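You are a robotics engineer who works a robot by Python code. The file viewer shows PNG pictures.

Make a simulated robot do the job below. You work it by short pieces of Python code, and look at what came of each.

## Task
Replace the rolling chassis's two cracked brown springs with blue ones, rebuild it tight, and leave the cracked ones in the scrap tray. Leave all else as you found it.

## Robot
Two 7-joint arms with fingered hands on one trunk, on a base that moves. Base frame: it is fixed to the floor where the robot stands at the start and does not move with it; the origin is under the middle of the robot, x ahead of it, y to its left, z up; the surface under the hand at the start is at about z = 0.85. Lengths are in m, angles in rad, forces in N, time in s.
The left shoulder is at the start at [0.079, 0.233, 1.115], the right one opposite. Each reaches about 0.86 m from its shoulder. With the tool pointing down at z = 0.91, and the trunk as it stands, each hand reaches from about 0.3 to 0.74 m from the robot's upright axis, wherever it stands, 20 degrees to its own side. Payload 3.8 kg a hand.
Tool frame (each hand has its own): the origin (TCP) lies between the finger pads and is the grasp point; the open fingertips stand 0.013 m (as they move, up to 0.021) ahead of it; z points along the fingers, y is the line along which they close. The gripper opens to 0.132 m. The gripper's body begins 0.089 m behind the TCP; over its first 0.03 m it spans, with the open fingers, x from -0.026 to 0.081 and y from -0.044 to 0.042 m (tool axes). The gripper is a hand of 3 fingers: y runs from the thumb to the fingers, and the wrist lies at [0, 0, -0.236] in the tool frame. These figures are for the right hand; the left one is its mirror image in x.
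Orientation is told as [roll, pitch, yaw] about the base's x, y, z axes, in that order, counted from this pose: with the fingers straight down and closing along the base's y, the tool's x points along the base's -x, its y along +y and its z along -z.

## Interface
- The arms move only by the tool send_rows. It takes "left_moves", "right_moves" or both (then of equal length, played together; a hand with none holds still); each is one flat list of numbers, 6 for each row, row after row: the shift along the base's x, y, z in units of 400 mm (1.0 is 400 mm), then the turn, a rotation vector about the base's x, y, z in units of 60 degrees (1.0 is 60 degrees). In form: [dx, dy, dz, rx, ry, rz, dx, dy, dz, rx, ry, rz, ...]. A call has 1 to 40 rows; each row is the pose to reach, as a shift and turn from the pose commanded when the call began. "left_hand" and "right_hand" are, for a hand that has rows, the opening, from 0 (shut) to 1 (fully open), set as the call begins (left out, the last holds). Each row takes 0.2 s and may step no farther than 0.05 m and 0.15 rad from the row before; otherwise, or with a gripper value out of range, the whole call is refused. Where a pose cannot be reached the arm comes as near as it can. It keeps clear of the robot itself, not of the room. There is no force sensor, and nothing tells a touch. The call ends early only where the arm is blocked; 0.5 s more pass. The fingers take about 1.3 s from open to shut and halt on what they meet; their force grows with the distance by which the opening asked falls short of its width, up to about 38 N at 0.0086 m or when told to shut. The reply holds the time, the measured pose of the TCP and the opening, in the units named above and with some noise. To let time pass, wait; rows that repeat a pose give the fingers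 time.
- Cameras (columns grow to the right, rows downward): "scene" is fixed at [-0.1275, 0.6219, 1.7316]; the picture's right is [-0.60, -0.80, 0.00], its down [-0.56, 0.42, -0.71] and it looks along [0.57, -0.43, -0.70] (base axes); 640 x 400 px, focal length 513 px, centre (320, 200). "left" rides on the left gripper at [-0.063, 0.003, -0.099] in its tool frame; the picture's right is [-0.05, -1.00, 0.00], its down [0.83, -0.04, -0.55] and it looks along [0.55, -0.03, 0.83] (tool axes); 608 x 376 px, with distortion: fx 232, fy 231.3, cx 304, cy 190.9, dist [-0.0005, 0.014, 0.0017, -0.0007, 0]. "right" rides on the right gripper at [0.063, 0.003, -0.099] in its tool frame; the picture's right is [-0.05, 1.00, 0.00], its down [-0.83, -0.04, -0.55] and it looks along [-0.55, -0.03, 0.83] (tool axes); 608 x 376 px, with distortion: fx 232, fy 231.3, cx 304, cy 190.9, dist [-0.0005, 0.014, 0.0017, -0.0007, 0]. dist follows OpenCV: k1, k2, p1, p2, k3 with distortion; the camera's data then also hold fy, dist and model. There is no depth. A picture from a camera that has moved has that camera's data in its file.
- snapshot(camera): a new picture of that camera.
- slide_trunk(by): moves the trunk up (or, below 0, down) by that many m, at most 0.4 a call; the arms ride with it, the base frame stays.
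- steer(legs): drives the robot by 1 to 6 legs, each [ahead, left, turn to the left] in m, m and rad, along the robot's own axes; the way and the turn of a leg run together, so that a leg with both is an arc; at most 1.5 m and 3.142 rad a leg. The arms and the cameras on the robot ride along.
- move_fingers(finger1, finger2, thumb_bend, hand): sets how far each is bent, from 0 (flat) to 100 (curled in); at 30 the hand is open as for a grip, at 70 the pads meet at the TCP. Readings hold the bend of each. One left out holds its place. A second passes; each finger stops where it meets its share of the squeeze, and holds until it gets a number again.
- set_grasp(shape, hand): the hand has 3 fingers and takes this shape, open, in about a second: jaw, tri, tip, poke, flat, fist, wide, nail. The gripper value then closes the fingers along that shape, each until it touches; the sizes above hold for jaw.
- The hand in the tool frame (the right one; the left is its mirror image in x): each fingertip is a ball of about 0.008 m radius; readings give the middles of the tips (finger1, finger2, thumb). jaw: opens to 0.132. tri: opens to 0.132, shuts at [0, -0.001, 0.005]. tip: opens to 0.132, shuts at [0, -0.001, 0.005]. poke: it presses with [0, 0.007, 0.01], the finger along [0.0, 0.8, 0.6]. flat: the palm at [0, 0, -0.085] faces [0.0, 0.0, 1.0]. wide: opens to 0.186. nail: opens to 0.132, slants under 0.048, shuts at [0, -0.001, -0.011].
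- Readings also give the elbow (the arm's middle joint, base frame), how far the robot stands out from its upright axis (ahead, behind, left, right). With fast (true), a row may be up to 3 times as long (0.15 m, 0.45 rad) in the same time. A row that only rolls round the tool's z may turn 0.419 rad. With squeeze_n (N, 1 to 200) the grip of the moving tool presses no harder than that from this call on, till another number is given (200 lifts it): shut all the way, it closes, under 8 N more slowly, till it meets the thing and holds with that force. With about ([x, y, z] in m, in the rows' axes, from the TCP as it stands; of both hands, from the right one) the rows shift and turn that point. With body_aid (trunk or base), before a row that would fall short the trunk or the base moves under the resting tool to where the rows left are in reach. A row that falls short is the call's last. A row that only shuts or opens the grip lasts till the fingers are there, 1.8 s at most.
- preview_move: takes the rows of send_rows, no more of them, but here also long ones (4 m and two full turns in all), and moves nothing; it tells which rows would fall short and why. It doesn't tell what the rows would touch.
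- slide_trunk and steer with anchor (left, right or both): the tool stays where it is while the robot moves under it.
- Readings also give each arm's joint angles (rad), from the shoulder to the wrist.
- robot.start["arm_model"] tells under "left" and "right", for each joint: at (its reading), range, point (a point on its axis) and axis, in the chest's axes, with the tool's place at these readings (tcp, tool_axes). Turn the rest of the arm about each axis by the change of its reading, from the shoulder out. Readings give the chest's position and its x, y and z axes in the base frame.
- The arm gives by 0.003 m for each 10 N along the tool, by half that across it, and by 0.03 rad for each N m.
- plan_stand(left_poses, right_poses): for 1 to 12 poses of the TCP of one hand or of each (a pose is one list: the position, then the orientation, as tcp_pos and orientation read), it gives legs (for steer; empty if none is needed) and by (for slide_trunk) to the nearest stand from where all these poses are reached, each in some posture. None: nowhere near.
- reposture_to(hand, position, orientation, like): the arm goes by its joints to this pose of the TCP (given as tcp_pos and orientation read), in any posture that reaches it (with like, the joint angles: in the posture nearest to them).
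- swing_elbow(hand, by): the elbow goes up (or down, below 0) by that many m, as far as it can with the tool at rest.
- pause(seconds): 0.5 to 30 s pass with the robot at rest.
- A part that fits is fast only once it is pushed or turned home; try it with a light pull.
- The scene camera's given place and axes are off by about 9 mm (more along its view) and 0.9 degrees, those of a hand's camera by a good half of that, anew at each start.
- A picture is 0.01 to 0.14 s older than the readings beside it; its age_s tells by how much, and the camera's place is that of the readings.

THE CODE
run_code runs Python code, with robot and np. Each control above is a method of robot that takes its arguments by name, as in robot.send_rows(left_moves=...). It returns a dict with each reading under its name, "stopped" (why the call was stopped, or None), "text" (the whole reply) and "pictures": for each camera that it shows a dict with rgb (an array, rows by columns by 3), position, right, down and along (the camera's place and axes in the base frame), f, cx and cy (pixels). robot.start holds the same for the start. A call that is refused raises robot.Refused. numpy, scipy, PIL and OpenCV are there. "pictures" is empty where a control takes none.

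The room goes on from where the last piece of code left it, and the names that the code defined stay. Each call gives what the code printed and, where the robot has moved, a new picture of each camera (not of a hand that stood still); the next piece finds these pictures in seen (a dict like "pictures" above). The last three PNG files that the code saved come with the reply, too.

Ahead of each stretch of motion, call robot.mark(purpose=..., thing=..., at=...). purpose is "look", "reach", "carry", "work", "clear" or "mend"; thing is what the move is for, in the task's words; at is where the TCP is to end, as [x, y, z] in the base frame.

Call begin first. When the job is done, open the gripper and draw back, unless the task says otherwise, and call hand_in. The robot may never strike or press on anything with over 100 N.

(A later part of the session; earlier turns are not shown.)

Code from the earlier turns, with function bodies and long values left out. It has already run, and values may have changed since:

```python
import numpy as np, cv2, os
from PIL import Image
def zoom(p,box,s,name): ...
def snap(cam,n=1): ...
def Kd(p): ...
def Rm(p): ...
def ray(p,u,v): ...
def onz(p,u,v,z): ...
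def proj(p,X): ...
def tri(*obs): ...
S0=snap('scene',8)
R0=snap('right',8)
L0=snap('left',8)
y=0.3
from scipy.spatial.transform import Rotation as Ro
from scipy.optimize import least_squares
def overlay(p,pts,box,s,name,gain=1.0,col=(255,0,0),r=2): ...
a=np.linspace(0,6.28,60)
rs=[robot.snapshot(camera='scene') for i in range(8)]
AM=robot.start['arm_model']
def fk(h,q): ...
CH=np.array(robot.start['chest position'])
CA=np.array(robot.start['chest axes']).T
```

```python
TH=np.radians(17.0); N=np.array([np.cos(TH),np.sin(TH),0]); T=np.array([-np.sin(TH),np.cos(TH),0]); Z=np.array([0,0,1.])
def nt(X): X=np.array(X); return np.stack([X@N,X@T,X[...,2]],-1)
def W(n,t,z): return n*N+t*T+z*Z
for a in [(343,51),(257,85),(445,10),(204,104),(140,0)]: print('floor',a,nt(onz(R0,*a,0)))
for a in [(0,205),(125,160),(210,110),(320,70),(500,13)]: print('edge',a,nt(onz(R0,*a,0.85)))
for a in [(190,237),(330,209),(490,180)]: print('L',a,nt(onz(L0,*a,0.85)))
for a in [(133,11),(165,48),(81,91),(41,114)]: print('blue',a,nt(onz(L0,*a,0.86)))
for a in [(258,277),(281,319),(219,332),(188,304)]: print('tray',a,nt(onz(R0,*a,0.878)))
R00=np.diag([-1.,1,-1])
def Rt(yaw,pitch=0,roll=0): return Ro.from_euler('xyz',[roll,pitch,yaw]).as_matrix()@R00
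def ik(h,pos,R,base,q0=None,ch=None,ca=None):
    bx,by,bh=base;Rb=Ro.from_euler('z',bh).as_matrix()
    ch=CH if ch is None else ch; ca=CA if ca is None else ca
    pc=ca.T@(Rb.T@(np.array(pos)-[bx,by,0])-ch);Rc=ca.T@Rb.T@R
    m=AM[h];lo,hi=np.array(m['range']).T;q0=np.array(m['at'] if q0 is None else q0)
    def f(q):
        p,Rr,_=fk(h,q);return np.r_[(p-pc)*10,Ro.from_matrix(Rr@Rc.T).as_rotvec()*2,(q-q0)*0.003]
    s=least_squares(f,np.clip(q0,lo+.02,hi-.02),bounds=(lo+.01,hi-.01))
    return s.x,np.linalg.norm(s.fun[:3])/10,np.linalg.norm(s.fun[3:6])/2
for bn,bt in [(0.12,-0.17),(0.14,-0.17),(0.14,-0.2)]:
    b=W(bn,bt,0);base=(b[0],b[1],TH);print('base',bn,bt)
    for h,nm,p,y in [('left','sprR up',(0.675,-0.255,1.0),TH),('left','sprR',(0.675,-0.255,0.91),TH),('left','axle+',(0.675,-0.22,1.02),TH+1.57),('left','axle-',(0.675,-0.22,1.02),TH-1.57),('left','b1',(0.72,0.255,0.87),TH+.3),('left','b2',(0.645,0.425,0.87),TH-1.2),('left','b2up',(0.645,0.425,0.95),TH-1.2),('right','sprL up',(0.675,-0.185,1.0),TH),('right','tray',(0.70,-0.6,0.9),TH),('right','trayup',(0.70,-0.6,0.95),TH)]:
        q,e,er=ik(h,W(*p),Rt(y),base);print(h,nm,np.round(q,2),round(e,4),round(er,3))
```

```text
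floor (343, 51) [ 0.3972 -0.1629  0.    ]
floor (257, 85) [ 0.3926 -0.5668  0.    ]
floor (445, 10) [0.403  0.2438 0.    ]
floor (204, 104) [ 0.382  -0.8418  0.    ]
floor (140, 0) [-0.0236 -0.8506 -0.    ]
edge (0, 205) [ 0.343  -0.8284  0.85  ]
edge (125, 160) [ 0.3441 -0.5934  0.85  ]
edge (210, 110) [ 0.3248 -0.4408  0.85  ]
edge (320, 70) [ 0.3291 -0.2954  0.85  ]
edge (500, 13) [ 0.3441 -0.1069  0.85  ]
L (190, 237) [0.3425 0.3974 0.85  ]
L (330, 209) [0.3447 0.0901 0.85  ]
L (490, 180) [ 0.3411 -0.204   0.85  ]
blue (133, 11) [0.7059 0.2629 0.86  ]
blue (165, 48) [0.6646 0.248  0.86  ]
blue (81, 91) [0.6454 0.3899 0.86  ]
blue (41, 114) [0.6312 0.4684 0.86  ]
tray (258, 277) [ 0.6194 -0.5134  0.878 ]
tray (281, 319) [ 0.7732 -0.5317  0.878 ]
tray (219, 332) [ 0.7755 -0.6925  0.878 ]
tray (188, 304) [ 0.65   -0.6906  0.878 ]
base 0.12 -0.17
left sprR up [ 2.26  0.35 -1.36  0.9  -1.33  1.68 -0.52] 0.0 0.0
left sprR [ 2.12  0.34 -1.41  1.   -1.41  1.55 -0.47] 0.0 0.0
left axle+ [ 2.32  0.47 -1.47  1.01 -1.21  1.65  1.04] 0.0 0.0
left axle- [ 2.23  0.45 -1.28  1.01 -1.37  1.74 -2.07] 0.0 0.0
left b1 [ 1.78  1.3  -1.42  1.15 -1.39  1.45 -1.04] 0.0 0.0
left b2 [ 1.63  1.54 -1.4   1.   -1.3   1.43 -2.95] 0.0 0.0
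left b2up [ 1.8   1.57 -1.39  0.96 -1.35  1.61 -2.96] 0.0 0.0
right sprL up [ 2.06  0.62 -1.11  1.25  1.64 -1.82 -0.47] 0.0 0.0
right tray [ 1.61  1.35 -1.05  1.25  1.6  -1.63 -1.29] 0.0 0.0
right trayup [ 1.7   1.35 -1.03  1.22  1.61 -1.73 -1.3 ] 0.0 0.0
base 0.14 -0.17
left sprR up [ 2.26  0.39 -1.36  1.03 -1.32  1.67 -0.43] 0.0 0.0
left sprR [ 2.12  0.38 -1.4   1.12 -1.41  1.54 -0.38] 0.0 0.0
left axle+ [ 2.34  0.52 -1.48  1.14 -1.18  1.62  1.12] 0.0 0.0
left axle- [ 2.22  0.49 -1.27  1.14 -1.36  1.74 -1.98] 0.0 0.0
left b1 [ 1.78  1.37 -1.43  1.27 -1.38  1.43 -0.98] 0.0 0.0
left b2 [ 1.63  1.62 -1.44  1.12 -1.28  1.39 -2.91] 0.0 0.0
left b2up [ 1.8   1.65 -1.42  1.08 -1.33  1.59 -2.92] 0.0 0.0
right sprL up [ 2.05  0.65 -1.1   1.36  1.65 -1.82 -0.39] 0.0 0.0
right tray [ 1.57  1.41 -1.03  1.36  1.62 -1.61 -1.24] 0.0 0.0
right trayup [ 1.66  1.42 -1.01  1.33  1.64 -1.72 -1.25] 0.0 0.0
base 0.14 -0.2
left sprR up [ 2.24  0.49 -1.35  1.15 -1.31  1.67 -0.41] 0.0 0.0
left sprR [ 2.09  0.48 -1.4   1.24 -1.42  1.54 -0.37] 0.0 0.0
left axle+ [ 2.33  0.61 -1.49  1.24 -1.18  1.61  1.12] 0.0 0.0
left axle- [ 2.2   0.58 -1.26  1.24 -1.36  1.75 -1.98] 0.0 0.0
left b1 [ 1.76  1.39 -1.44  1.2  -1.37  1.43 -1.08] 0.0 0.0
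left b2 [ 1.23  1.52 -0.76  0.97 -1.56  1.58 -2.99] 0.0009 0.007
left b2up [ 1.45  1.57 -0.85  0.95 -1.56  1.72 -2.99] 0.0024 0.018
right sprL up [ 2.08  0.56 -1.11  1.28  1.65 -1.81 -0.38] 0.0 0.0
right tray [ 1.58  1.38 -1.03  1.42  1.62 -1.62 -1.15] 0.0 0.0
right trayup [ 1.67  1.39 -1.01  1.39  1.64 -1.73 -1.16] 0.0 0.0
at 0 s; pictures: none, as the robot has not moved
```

```python
st=dict(robot.start)
def upd(r):
    global st
    st=dict(st);st.update({k:v for k,v in r.items() if k!='pictures'})
    if r.get('stopped'): print('STOPPED',r['stopped'])
    return r
b=W(0.13,-0.18,0);th=TH
V=np.array([[np.sin(th)/th,-(1-np.cos(th))/th],[(1-np.cos(th))/th,np.sin(th)/th]])
al=np.linalg.solve(V,b[:2]);print(al)
robot.mark(purpose='reach',thing='rolling chassis',at=[0.65,-0.2,1.053])
r=upd(robot.steer(legs=[[float(al[0]),float(al[1]),float(th)]]))
print(r['text'])
S1=snap('scene',8);R1=snap('right',8);L1=snap('left',8)
zoom(S1,(170,0,350,160),6,'a.png')
Image.fromarray(R1['rgb'][::-1,::-1]).resize((1824,1128),Image.LANCZOS).save('b.png')
```

```text
[ 0.1557 -0.1594]
STOPPED stopped in leg 1: the robot was blocked (the scanner: something stands in the base's way); the commanded pose is now the measured one
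time: 6.1
left_tcp_pos: [0.5928, 0.2555, 1.1151]
left_orientation: [-0.001, 0.001, 0.252]
left_gripper_width: 0.1321
left_shape: jaw
left_bend: [30.0, 30.0, 30.0]
left_fingertips: [[-0.0121, 0.0737, 0.0049], [0.012, 0.0738, 0.0042], [-0.0011, -0.075, 0.0039]]
left_joint angles: [2.248, 1.248, -1.271, 1.456, -1.225, 1.923, -0.785]
left_elbow: [0.3398, 0.375, 1.2372]
right_tcp_pos: [0.6174, -0.2125, 1.0526]
right_orientation: [-0.002, 0.0, 0.249]
right_gripper_width: 0.132
right_shape: jaw
right_bend: [30.0, 30.0, 30.0]
right_fingertips: [[0.0119, 0.0746, 0.0054], [-0.0117, 0.0743, 0.0053], [0.0001, -0.0751, 0.004]]
right_joint angles: [1.894, 1.283, -0.857, 1.96, 1.925, -1.927, -0.358]
right_elbow: [0.5596, -0.4814, 1.1755]
trunk travel left (down, up): [-0.4, 0.082]
robot x, y, heading: [0.1512, -0.1162, 0.253]
stands out: [0.61, 0.28, 0.494, 0.526]
chest position: [0.1806, -0.1107, 1.1007]
chest axes: [[0.8864, 0.2262, -0.4039], [-0.2472, 0.969, 0.0], [0.3914, 0.0999, 0.9148]]
stopped in leg 1: the robot was blocked (the scanner: something stands in the base's way); the commanded pose is now the measured one
at 6 s; pictures: scene, right, left, a.png, b.png
```

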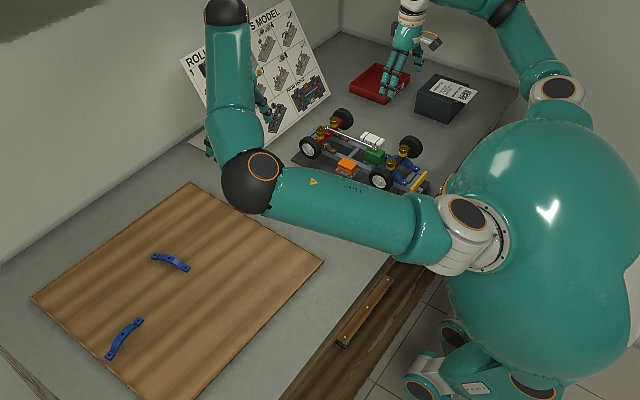

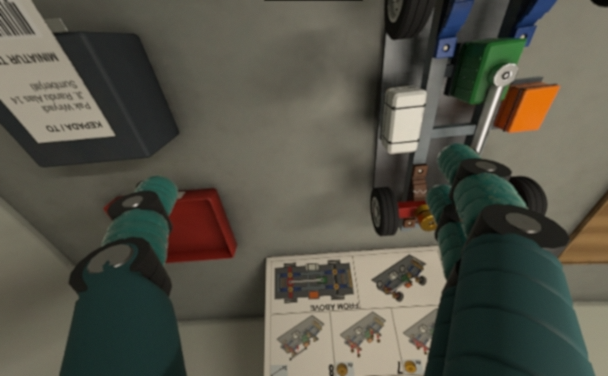

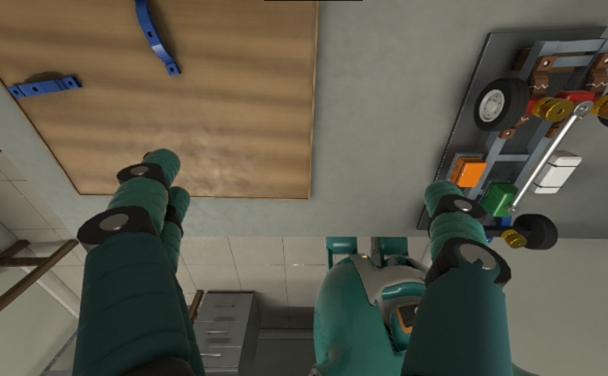

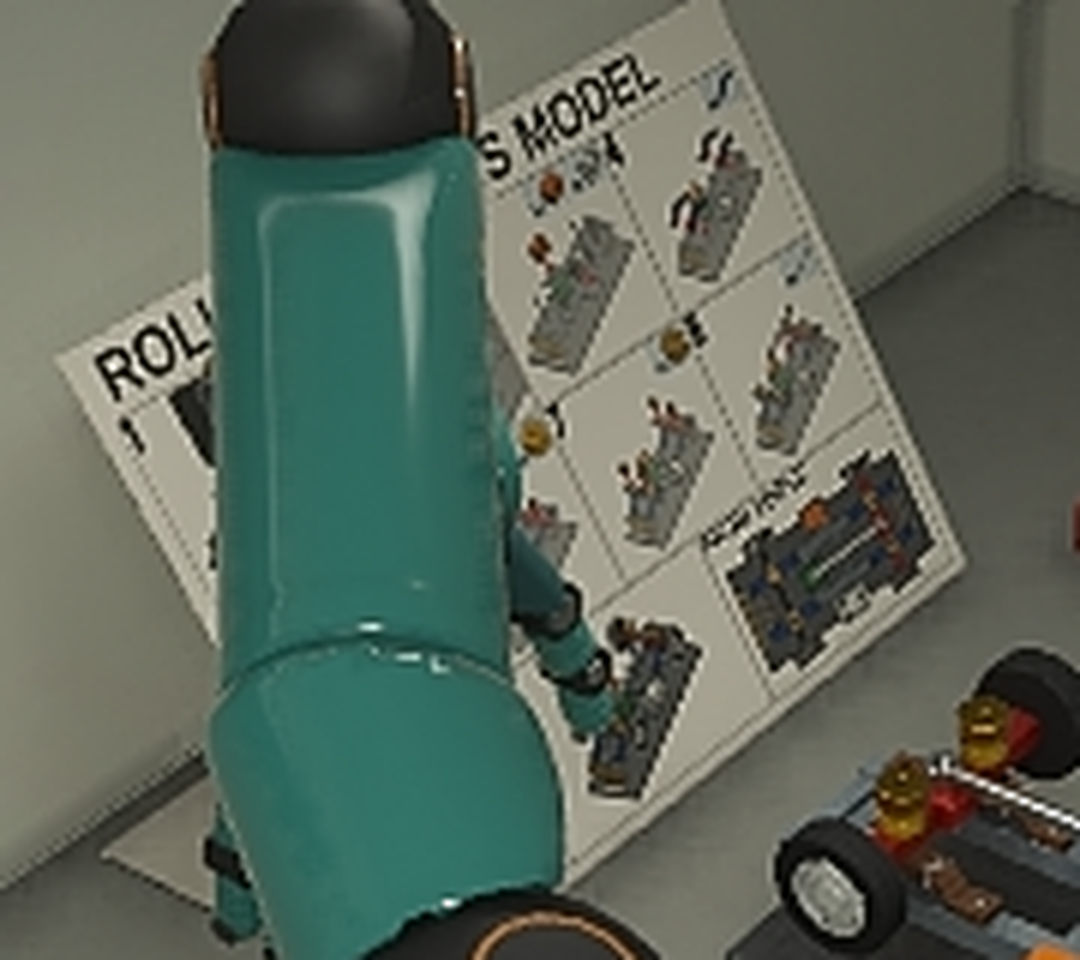

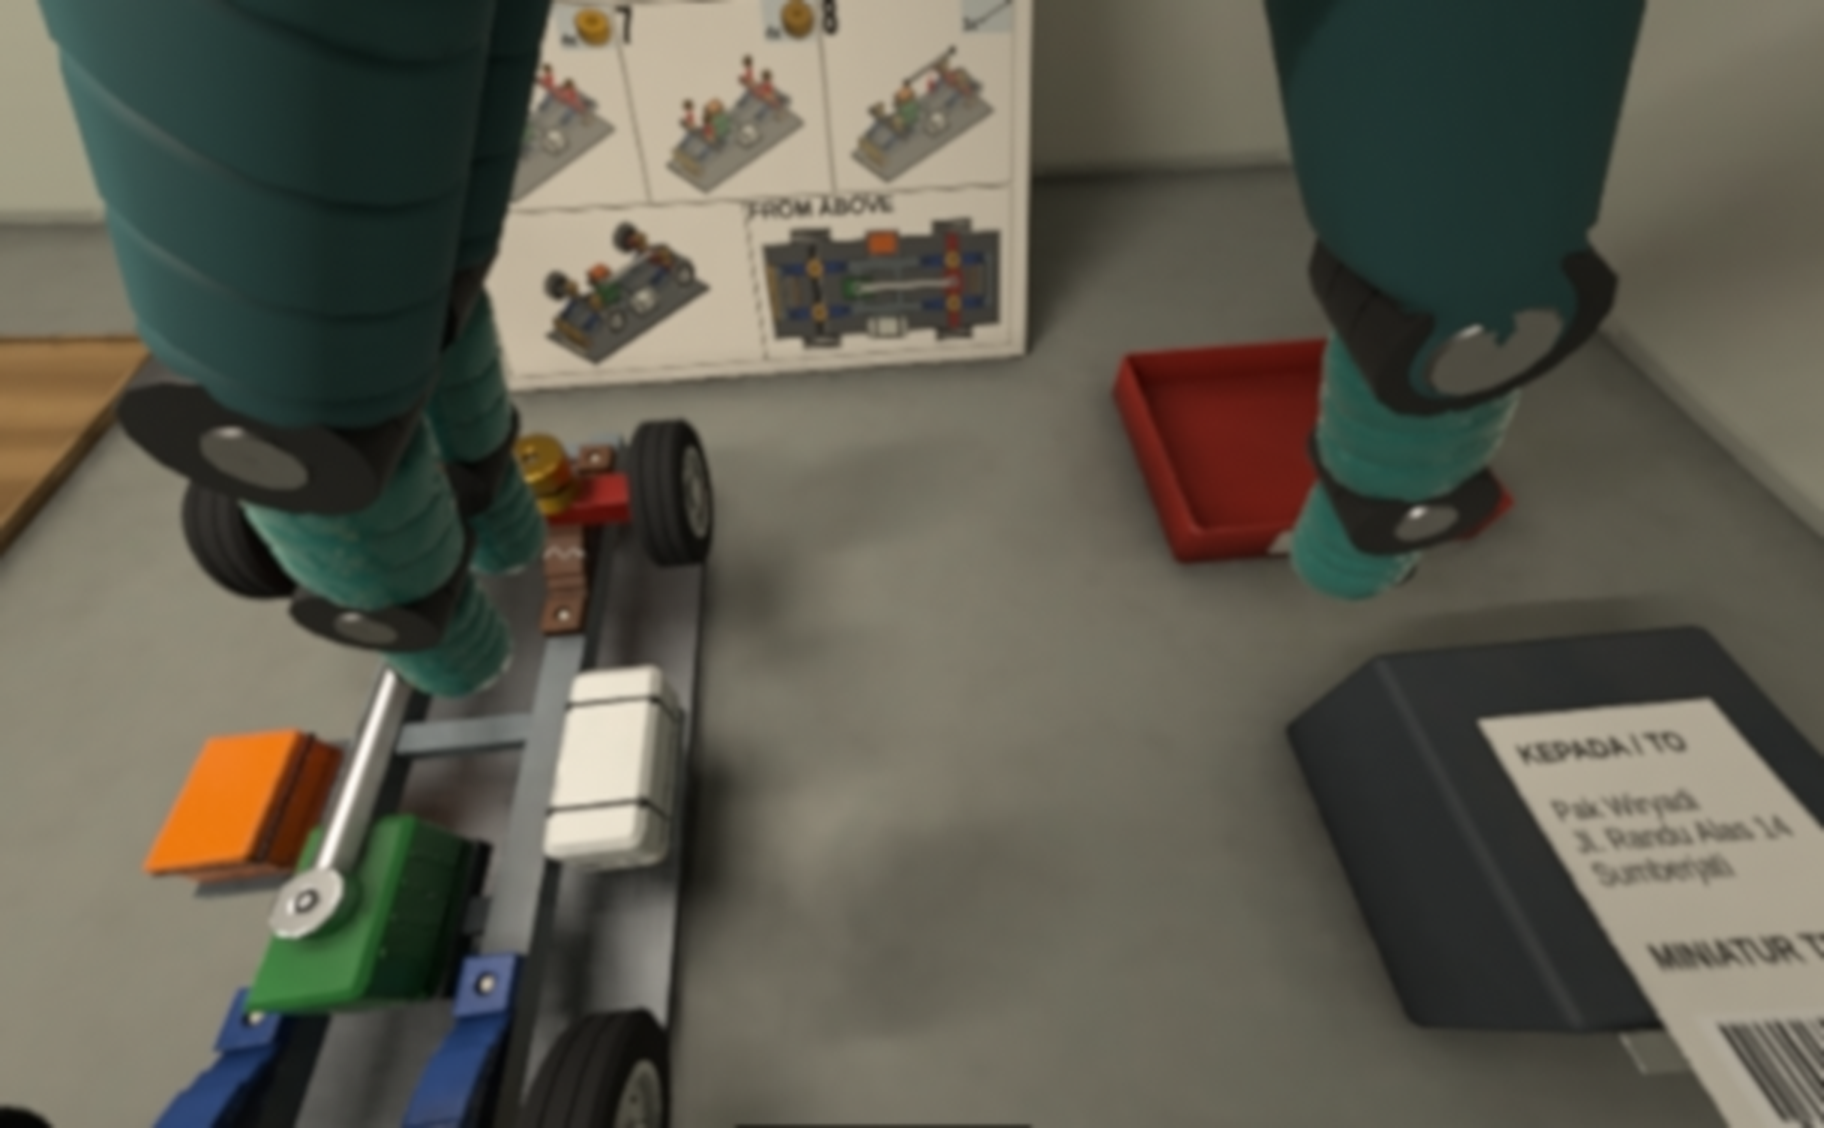

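```python
L1=snap('left',16);R1=snap('right',24)
zoom(L1,(460,20,608,160),8,'a.png')
def deconv(img,sig=1.0,k=0.01):
    img=img.astype(float);pad=16;a=np.pad(img,((pad,pad),(pad,pad),(0,0)),mode='reflect')
    fy=np.fft.fftfreq(a.shape[0])[:,None];fx=np.fft.fftfreq(a.shape[1])[None]
    H=np.exp(-2*np.pi**2*sig**2*(fx**2+fy**2));G=H*(1+k)/(H*H+k)
    o=np.stack([np.fft.ifft2(np.fft.fft2(a[...,c])*G).real for c in range(3)],-1)
    return np.clip(o[pad:-pad,pad:-pad],0,255).astype(np.uint8)
D=deconv(R1['rgb'],0.9,0.01)[::-1,::-1].copy()
zoom(D,(160,0,350,135),8,'b.png')
zoom(L1,(440,140,608,270),7,'c.png')
```

```text
at 6 s; pictures: a.png, b.png, c.png
```

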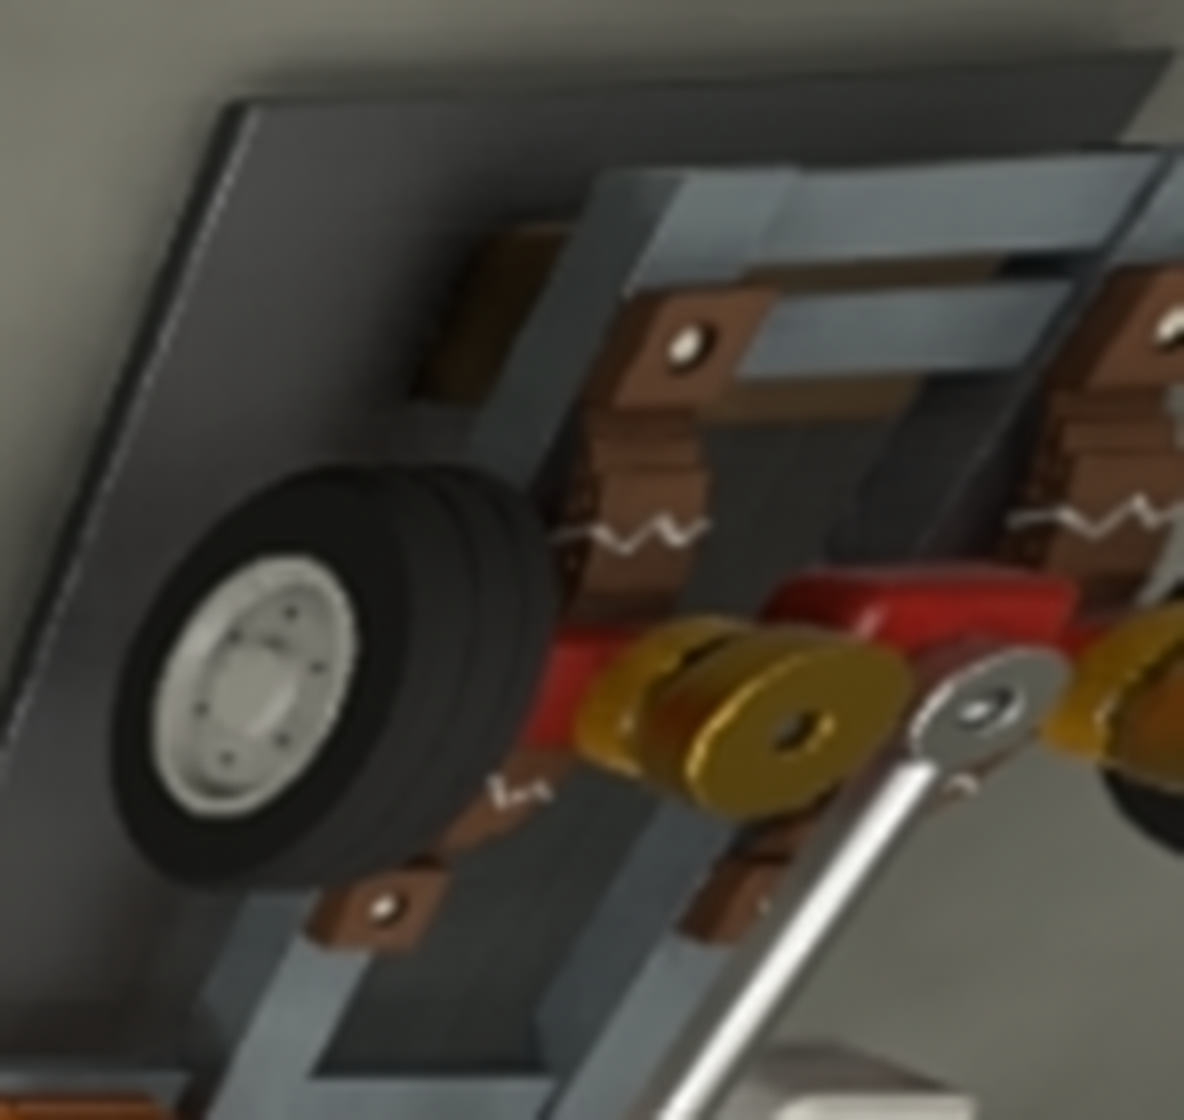

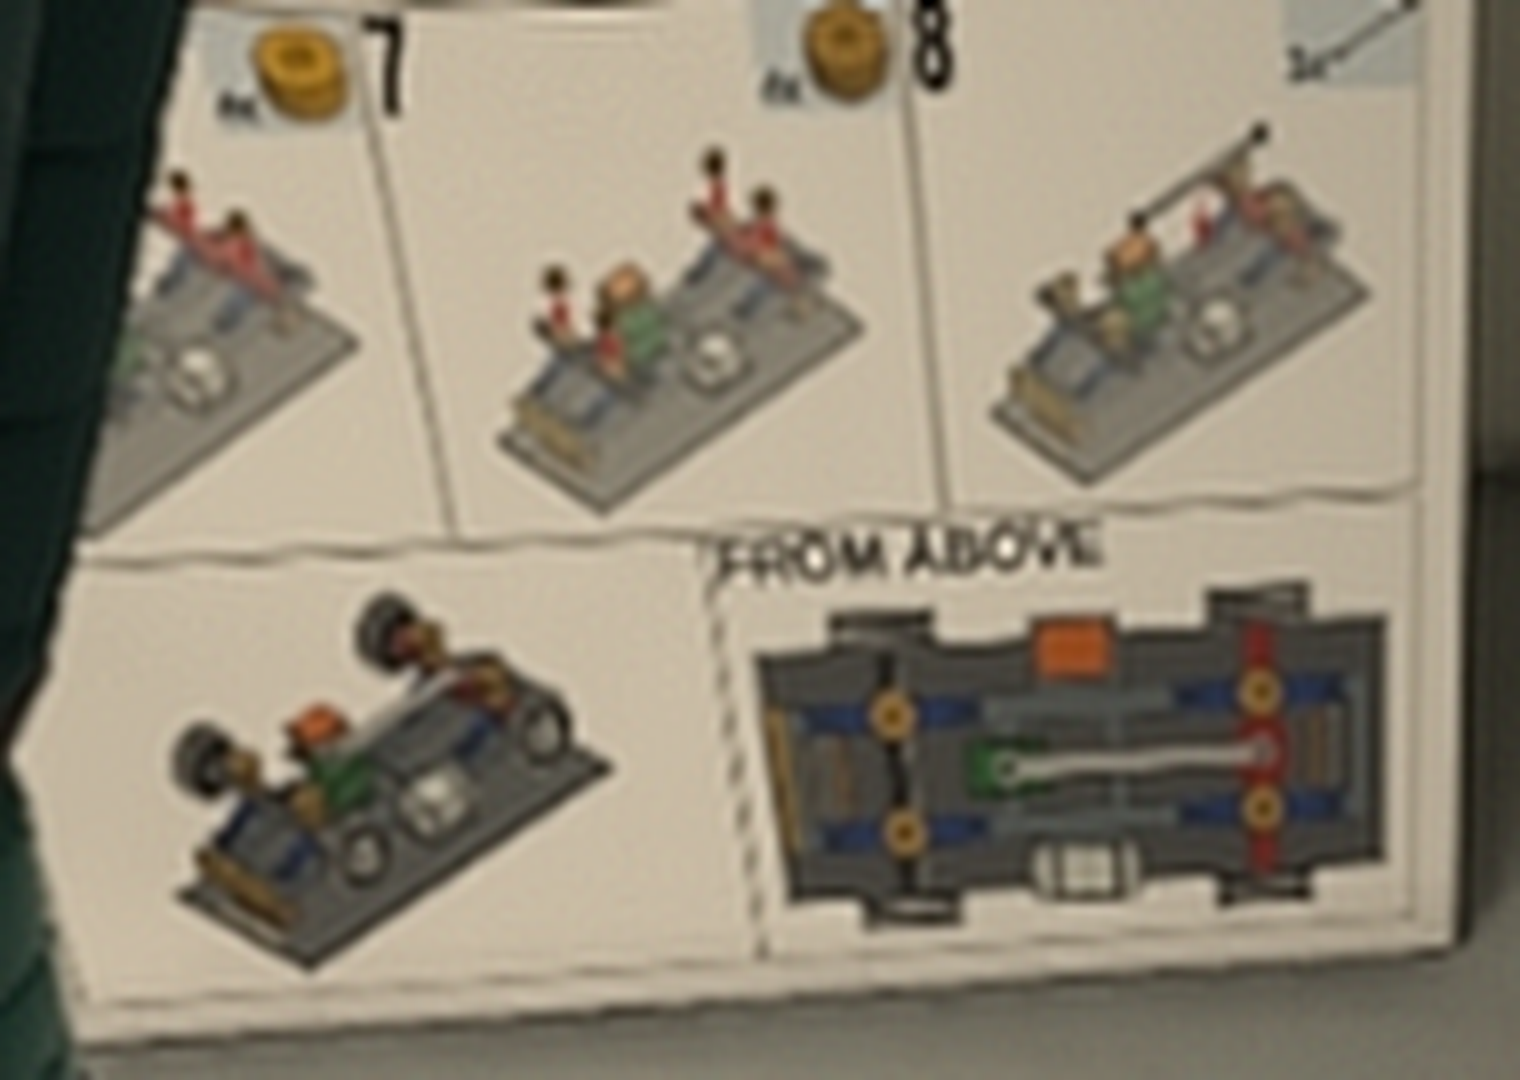

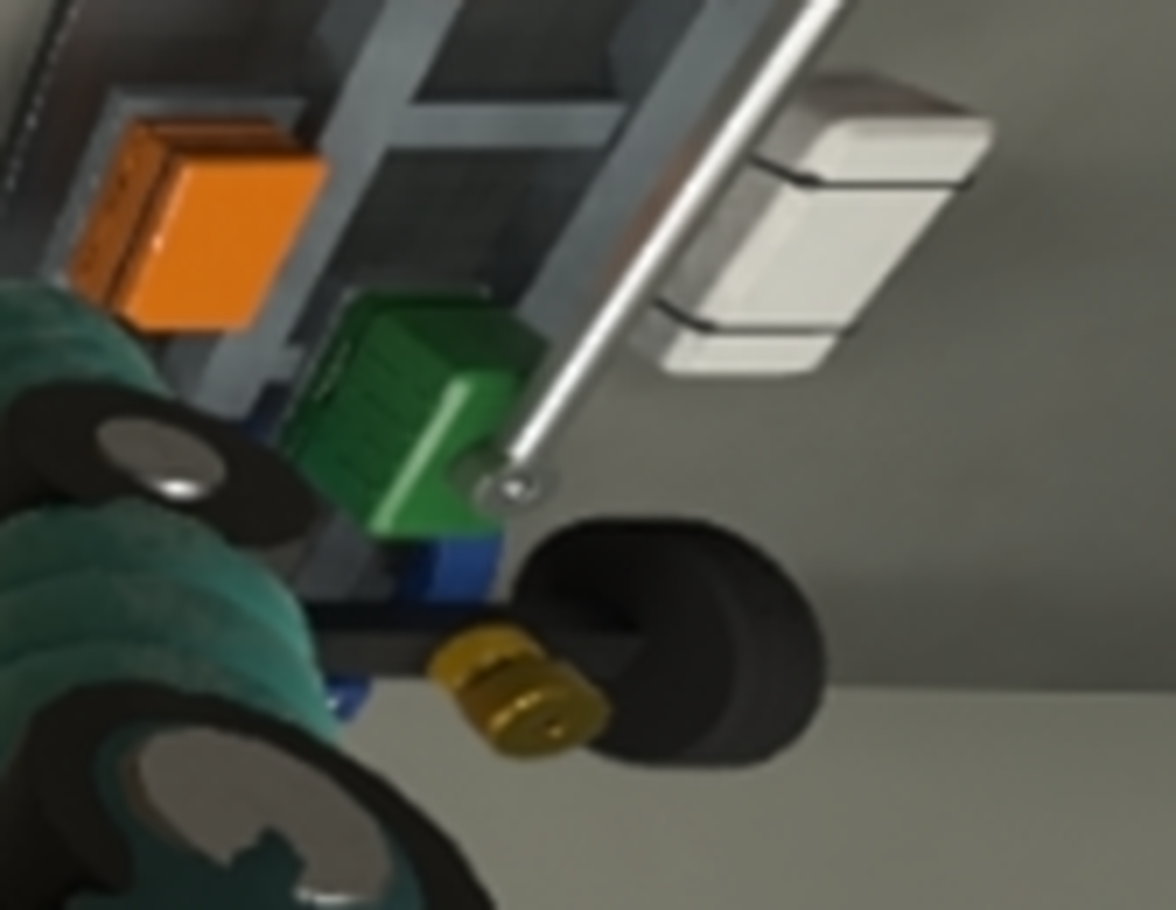

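```python
def overlay(p,pts,box,s,name,gain=1.0,col=(255,0,0),r=1):
    im=np.array(Image.fromarray(np.clip(p['rgb']*gain,0,255).astype(np.uint8)).crop(box).resize((int((box[2]-box[0])*s),int((box[3]-box[1])*s)),Image.BICUBIC))
    if len(pts):
        for u,v in proj(p,pts):
            if abs(u)<5000 and abs(v)<5000: cv2.circle(im,(int(round((u-box[0])*s-.5)),int(round((v-box[1])*s-.5))),r,col,-1)
    Image.fromarray(im).save(name)
ps=[robot.snapshot(camera='left')['pictures']['left'] for i in range(6)]
print(np.array([p['position'] for p in ps]),np.array([p['along'] for p in ps]))
PIC={'S0':('scene',S0),'R0':('right',R0),'R1':('right',R1),'L0':('left',L0),'L1':('left',L1)}
OBS={}
def add(pic,box,s,d,sig=0.5):
    for k,(X,Y) in d.items(): OBS[(pic,k)]=(box[0]+X/s,box[1]+Y/s,sig)
add('L1',(460,20),8,dict(nRL=(803,730),shR=(990,707),dRLr=(692,345),dRLf=(388,908),pRL=(258,107),pRR=(1175,47)))
add('L1',(440,140),7,dict(shF=(517,488),nFR=(553,725),oRL=(190,160),oRR=(328,158),oFR=(245,330)))
add('R1',(608,376),-3,dict(shF=(305,902),dFRr=(486,985),dFLr=(253,1018),dRRf=(563,614),dRRr=(595,458),nRR=(531,457),oRL=(210,738),oRR=(300,732),oFR=(248,862),oFL=(146,872)))
add('R0',(290,50),4,dict(nFR=(431,577),nRR=(506,1003),shF=(557,695),shR=(583,970),dFRf=(355,366),dFLf=(593,288),dRRf=(449,838),pFR=(175,245),pFL=(618,85)))
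add('L0',(458,0),6,dict(nFL=(652,962),dFLr=(517,697),dFRf=(712,965),oRL=(415,340),oRR=(612,283),oFR=(535,522),oFL=(370,565),pFL=(100,1032)))
add('S0',(280,90),8,dict(nRL=(323,312),nRR=(431,229),nFL=(889,570),nFR=(988,459),shR=(375,298),shF=(765,462),dFLf=(995,738),dFRf=(1092,628),dRLf=(428,483),dRRf=(527,391),dFRr=(862,524),dFLr=(742,628),pRL=(88,556),pFL=(1003,986),pFR=(1198,740)),0.7)
CAL={c:np.zeros(6) for c in ['scene','left','right']}
def cor(p,cam,c=None,e=None):
    c=CAL[cam] if c is None else c
    R=Rm(p);q=dict(p);q['position']=np.array(p['position'])+R.T@c[:3]
    R2=(R.T@Ro.from_rotvec(c[3:]).as_matrix())
    if e is not None:
        q['position']=q['position']+e[:3];R2=Ro.from_rotvec(e[3:]).as_matrix()@R2
    q['right'],q['down'],q['along']=R2.T
    return q
PT={};PE={}
def BA(extra=None,verbose=True,sp=0.0005,sr=0.0015):
    names=sorted({k for _,k in OBS if sum(1 for a,b in OBS if b==k)>=2})
    pics=sorted({a for a,_ in OBS});cams=list(CAL)
    X0=[PT[k] if k in PT else tri(*[(cor(PIC[a][1],PIC[a][0]),*OBS[(a,b)][:2]) for a,b in OBS if b==k])[0] for k in names]
    x0=np.r_[np.concatenate([CAL[c] for c in cams]),np.concatenate([PE.get(a,np.zeros(6)) for a in pics]),np.ravel(X0)]
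    by={a:[k for b,k in OBS if b==a and k in names] for a in pics}
    def un(x):
        C={c:x[6*i:6*i+6] for i,c in enumerate(cams)};E={a:x[18+6*i:24+6*i] for i,a in enumerate(pics)}
        Xs=dict(zip(names,x[18+6*len(pics):].reshape(-1,3)));return C,E,Xs
    def f(x,rep=False):
        C,E,Xs=un(x);r=[]
        for a in pics:
            if not by[a]: r.append(E[a]*1e3);continue
            cam,p=PIC[a];uv=proj(cor(p,cam,C[cam],E[a]),[Xs[k] for k in by[a]]);o=np.array([OBS[(a,k)] for k in by[a]])
            d=uv-o[:,:2];r.append((d/o[:,2:]).ravel());r.append(E[a]/np.r_[[sp]*3,[sr]*3])
            if rep: print(a,'rms',round(float(np.sqrt((d**2).mean())),2),[(k,np.round(e,1).tolist()) for k,e in zip(by[a],d) if np.abs(e).max()>1.0])
        for c in cams: r.append(C[c]/(np.r_[.006,.006,.009,[.012]*3] if c=='scene' else np.r_[.003,.003,.004,[.006]*3]))
        if extra: r.append(extra(Xs))
        return np.concatenate(r)
    s=least_squares(f,x0,loss='soft_l1',f_scale=2.0,x_scale=0.001)
    C,E,Xs=un(s.x);CAL.update(C);PE.update(E);PT.update(Xs)
    if verbose:
        f(s.x,True);print({k:v for k,v in CAL.items()})
        cov=np.linalg.inv(s.jac.T@s.jac);sd=np.sqrt(np.diag(cov));print('cal sd',sd[:18].reshape(3,6))
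        sd=sd[18+6*len(pics):].reshape(-1,3)
        for k,e in zip(names,sd): print(k,nt(PT[k]),np.round(e*1e3,1))
BA()
```

```text
[[0.6536 0.2734 1.2142]
 [0.6536 0.2734 1.2142]
 [0.6536 0.2734 1.2142]
 [0.6536 0.2734 1.2142]
 [0.6536 0.2734 1.2142]
 [0.6536 0.2734 1.2142]] [[-0.5296 -0.165  -0.832 ]
 [-0.5296 -0.165  -0.832 ]
 [-0.5296 -0.165  -0.832 ]
 [-0.5296 -0.165  -0.832 ]
 [-0.5296 -0.165  -0.832 ]
 [-0.5296 -0.165  -0.832 ]]
L0 rms 0.35 []
L1 rms 0.28 []
R0 rms 0.17 []
R1 rms 0.26 []
S0 rms 0.48 [('dFLr', [1.9, 0.6])]
{'scene': array([ 0.0024,  0.0018,  0.001 , -0.0037,  0.0144,  0.0012]), 'left': array([-0.0031, -0.0022, -0.01  , -0.0026, -0.004 , -0.0006]), 'right': array([-0.0002, -0.0026,  0.0001, -0.0049,  0.001 , -0.0048])}
cal sd [[0.0057 0.0055 0.0064 0.0049 0.0051 0.0062]
 [0.0025 0.0026 0.0035 0.0047 0.0051 0.0047]
 [0.0028 0.0029 0.003  0.0048 0.0052 0.0048]]
dFLf [ 0.4042 -0.2003  0.9197] [2.7 2.7 4. ]
dFLr [ 0.4839 -0.1992  0.9191] [2.6 2.5 3.7]
dFRf [ 0.4048 -0.2597  0.9195] [2.7 2.8 3.7]
dFRr [ 0.4842 -0.2603  0.9204] [2.7 2.8 4. ]
dRLf [ 0.6039 -0.1994  0.918 ] [2.7 3.3 4.3]
dRRf [ 0.6057 -0.2582  0.9184] [2.7 2.8 3.9]
nFL [ 0.4438 -0.1988  0.9646] [2.6 3.  3.8]
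nFR [ 0.4443 -0.2596  0.9642] [2.6 2.7 3.6]
nRL [ 0.6445 -0.1981  0.9646] [2.7 3.6 4.2]
nRR [ 0.6458 -0.2578  0.9622] [2.7 2.8 3.8]
oFL [ 0.5237 -0.1584  0.9256] [2.5 2.4 3.7]
oFR [ 0.5235 -0.1854  0.9256] [2.5 2.5 3.7]
oRL [ 0.5636 -0.1563  0.9249] [2.5 2.4 3.7]
oRR [ 0.5636 -0.1843  0.9256] [2.5 2.5 3.7]
pFL [ 0.3753 -0.167   0.8619] [2.7 2.7 4. ]
pFR [ 0.3754 -0.2944  0.8632] [3.  3.1 4.9]
pRL [ 0.7143 -0.1675  0.856 ] [3.1 3.6 5.7]
shF [ 0.5041 -0.2292  0.9555] [2.5 2.5 3.5]
shR [ 0.6449 -0.2286  0.9558] [2.7 2.6 3.7]
at 6 s; pictures: none, as the robot has not moved
```

```python
from scipy.spatial.transform import Slerp
from scipy.ndimage import gaussian_filter1d
def meas(h,s=None):
    s=st if s is None else s
    return np.array(s[h+'_tcp_pos']),Ro.from_euler('xyz',s[h+'_orientation']).as_matrix()@R00
cmd={h:meas(h) for h in ['left','right']}
LOG=[]
def path(h,wps,v=0.035,w=0.13,blend=0.0,ease=True,start=None):
    # wps: (pos,R[,v]) -> list of poses
    p0,R0_=cmd[h] if start is None else start;Ps=[p0];Rs=[R0_];ts=[0]
    for wp in wps:
        p=np.array(wp[0],float);R=Rs[-1] if len(wp)<2 or wp[1] is None else wp[1];vv=wp[2] if len(wp)>2 else v
        d=max(np.linalg.norm(p-Ps[-1])/vv,Ro.from_matrix(R@Rs[-1].T).magnitude()/w,1e-3)
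        Ps.append(p);Rs.append(R);ts.append(ts[-1]+d)
    Ps=np.array(Ps);ts=np.array(ts);tot=ts[-1];sl=Slerp(ts,Ro.from_matrix(np.array(Rs)))
    dt=0.05;pad=int(np.ceil(3*max(blend,0.01)/dt));tt=np.clip(np.arange(-pad,int(np.ceil(tot/dt))+pad+1)*dt,0,tot)
    Pd=np.stack([np.interp(tt,ts,Ps[:,i]) for i in range(3)],1);td=tt.copy()
    if blend>0: Pd=gaussian_filter1d(Pd,blend/dt,axis=0,mode='nearest');td=gaussian_filter1d(tt,blend/dt,mode='nearest')
    ex=1.2*blend;n=int(np.ceil(tot+2*ex-1e-6));idx=pad+(-ex+(tot+2*ex)*np.arange(1,n+1)/n)/dt
    out=[(np.array([np.interp(i,np.arange(len(Pd)),Pd[:,k]) for k in range(3)]),sl(np.clip(np.interp(i,np.arange(len(td)),td),0,tot)).as_matrix()) for i in idx]
    out[-1]=(Ps[-1],Rs[-1]);return out
def rows(h,ps):
    p0,R0_=cmd[h];o=[];prev=np.zeros(3)
    for p,R in ps:
        rv=Ro.from_matrix(R@R0_.T).as_rotvec();a=np.linalg.norm(rv)
        if a>1e-6:
            alt=rv*(a-2*np.pi)/a
            if np.linalg.norm(alt-prev)<np.linalg.norm(rv-prev): rv=alt
        prev=rv;o+=list((p-p0)/0.4)+list(rv/(np.pi/3))
    return [float(x) for x in o]
def hold(h,n=1): return [cmd[h]]*n
def show(hs=('left','right')):
    for h in hs:
        p,R=meas(h);print(h,'ntz',nt(p),'err mm',np.round(nt(p-cmd[h][0])*1e3,1),'rot err',np.round(nt(Ro.from_matrix(R@cmd[h][1].T).as_rotvec()),3),'w',st[h+'_gripper_width'],'tips',st[h+'_fingertips'],'q',st[h+'_joint angles'])
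def go(left=None,right=None,lo=None,ro=None,quiet=False,**kw):
    d={h:list(p) for h,p in (('left',left),('right',right)) if p is not None};n=max(len(p) for p in d.values())
    for h in d: d[h]+= [d[h][-1]]*(n-len(d[h]))
    for i in range(0,n,40):
        a={h+'_moves':rows(h,d[h][i:i+40]) for h in d}
        if i==0:
            if lo is not None: a['left_hand']=float(lo)
            if ro is not None: a['right_hand']=float(ro)
        r=upd(robot.send_rows(**a,**kw))
        if r.get('stopped'):
            print(r['text'])
            for h in d: cmd[h]=meas(h)
            break
        for h in d: cmd[h]=d[h][i:i+40][-1]
    LOG.append((dict(cmd),dict(st)))
    if not quiet: show(tuple(d))
    return r
def pv(left=None,right=None):
    d={h:list(p) for h,p in (('left',left),('right',right)) if p is not None};n=max(len(p) for p in d.values())
    for h in d: d[h]+= [d[h][-1]]*(n-len(d[h]))
    print(n,robot.preview_move(**{h+'_moves':rows(h,d[h][:40]) for h in d})['text'])
def mk(purpose,thing,p): robot.mark(purpose=purpose,thing=thing,at=[round(float(x),4) for x in p])
YA=np.radians(17.2)
pr=path('right',[(W(0.575,-0.229,1.0),Rt(YA))],v=0.025,blend=0.7)
pl=path('left',[(W(0.645,-0.03,1.03),Rt(YA+np.pi/2))],blend=0.7)
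pv(pl,pr)
mk('reach','drive shaft',pr[-1][0])
r=go(pl,pr,lo=0.4,ro=0.3)
print(r['text'])
R2=snap('right',12);L2=snap('left',8);S2=snap('scene',6)
zoom(R2,(150,0,460,376),3.5,'a.png');zoom(L2,(150,60,460,300),4.5,'b.png')
```

```text
15 every row is in reach
left fingertips at the last pose, as now bent (base frame): [[0.552, 0.149, 1.025], [0.559, 0.126, 1.025], [0.698, 0.181, 1.026]]
right fingertips at the last pose, as now bent (base frame): [[0.583, 0.016, 0.995], [0.606, 0.023, 0.995], [0.638, -0.123, 0.996]]
left ntz [ 0.6439 -0.0313  1.0302] err mm [-1.1 -1.3  0.2] rot err [0.006 0.003 0.002] w 0.0513 tips [[-0.012, 0.0339, 0.0045], [0.012, 0.0342, 0.0044], [0.0007, -0.035, 0.0052]] q [2.311, 1.073, -1.541, 1.553, -1.166, 1.618, 1.014]
right ntz [ 0.5742 -0.2271  1.0004] err mm [-0.8  1.9  0.4] rot err [-0.003  0.003 -0.003] w 0.0387 tips [[0.012, 0.0281, 0.0052], [-0.0124, 0.0286, 0.005], [-0.0003, -0.0281, 0.0043]] q [2.061, 0.845, -1.141, 1.724, 1.791, -1.758, -0.246]
time: 9.5
left_tcp_pos: [0.6249, 0.1583, 1.0302]
left_orientation: [0.003, -0.006, 1.873]
left_gripper_width: 0.0513
left_shape: jaw
left_bend: [54.0, 54.0, 55.0]
left_fingertips: [[-0.012, 0.0339, 0.0045], [0.012, 0.0342, 0.0044], [0.0007, -0.035, 0.0052]]
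left_joint angles: [2.311, 1.073, -1.541, 1.553, -1.166, 1.618, 1.014]
left_elbow: [0.3828, 0.331, 1.2457]
right_tcp_pos: [0.6155, -0.0493, 1.0004]
right_orientation: [-0.003, 0.003, 0.297]
right_gripper_width: 0.0387
right_shape: jaw
right_bend: [58.0, 58.0, 59.0]
right_fingertips: [[0.012, 0.0281, 0.0052], [-0.0124, 0.0286, 0.005], [-0.0003, -0.0281, 0.0043]]
right_joint angles: [2.061, 0.845, -1.141, 1.724, 1.791, -1.758, -0.246]
right_elbow: [0.6001, -0.3426, 1.1765]
left joints allow a turn about the tool's z of: [4.014, -2.094]
right joints allow a turn about the tool's z of: [3.316, -2.793]
trunk travel left (down, up): [-0.4, 0.082]
robot x, y, heading: [0.1512, -0.1162, 0.253]
stands out: [0.602, 0.28, 0.45, 0.391]
chest position: [0.1817, -0.1102, 1.0979]
chest axes: [[0.8849, 0.2258, -0.4074], [-0.2472, 0.969, 0.0], [0.3947, 0.1007, 0.9133]]
at 9 s; pictures: scene, right, left, a.png, b.png
```

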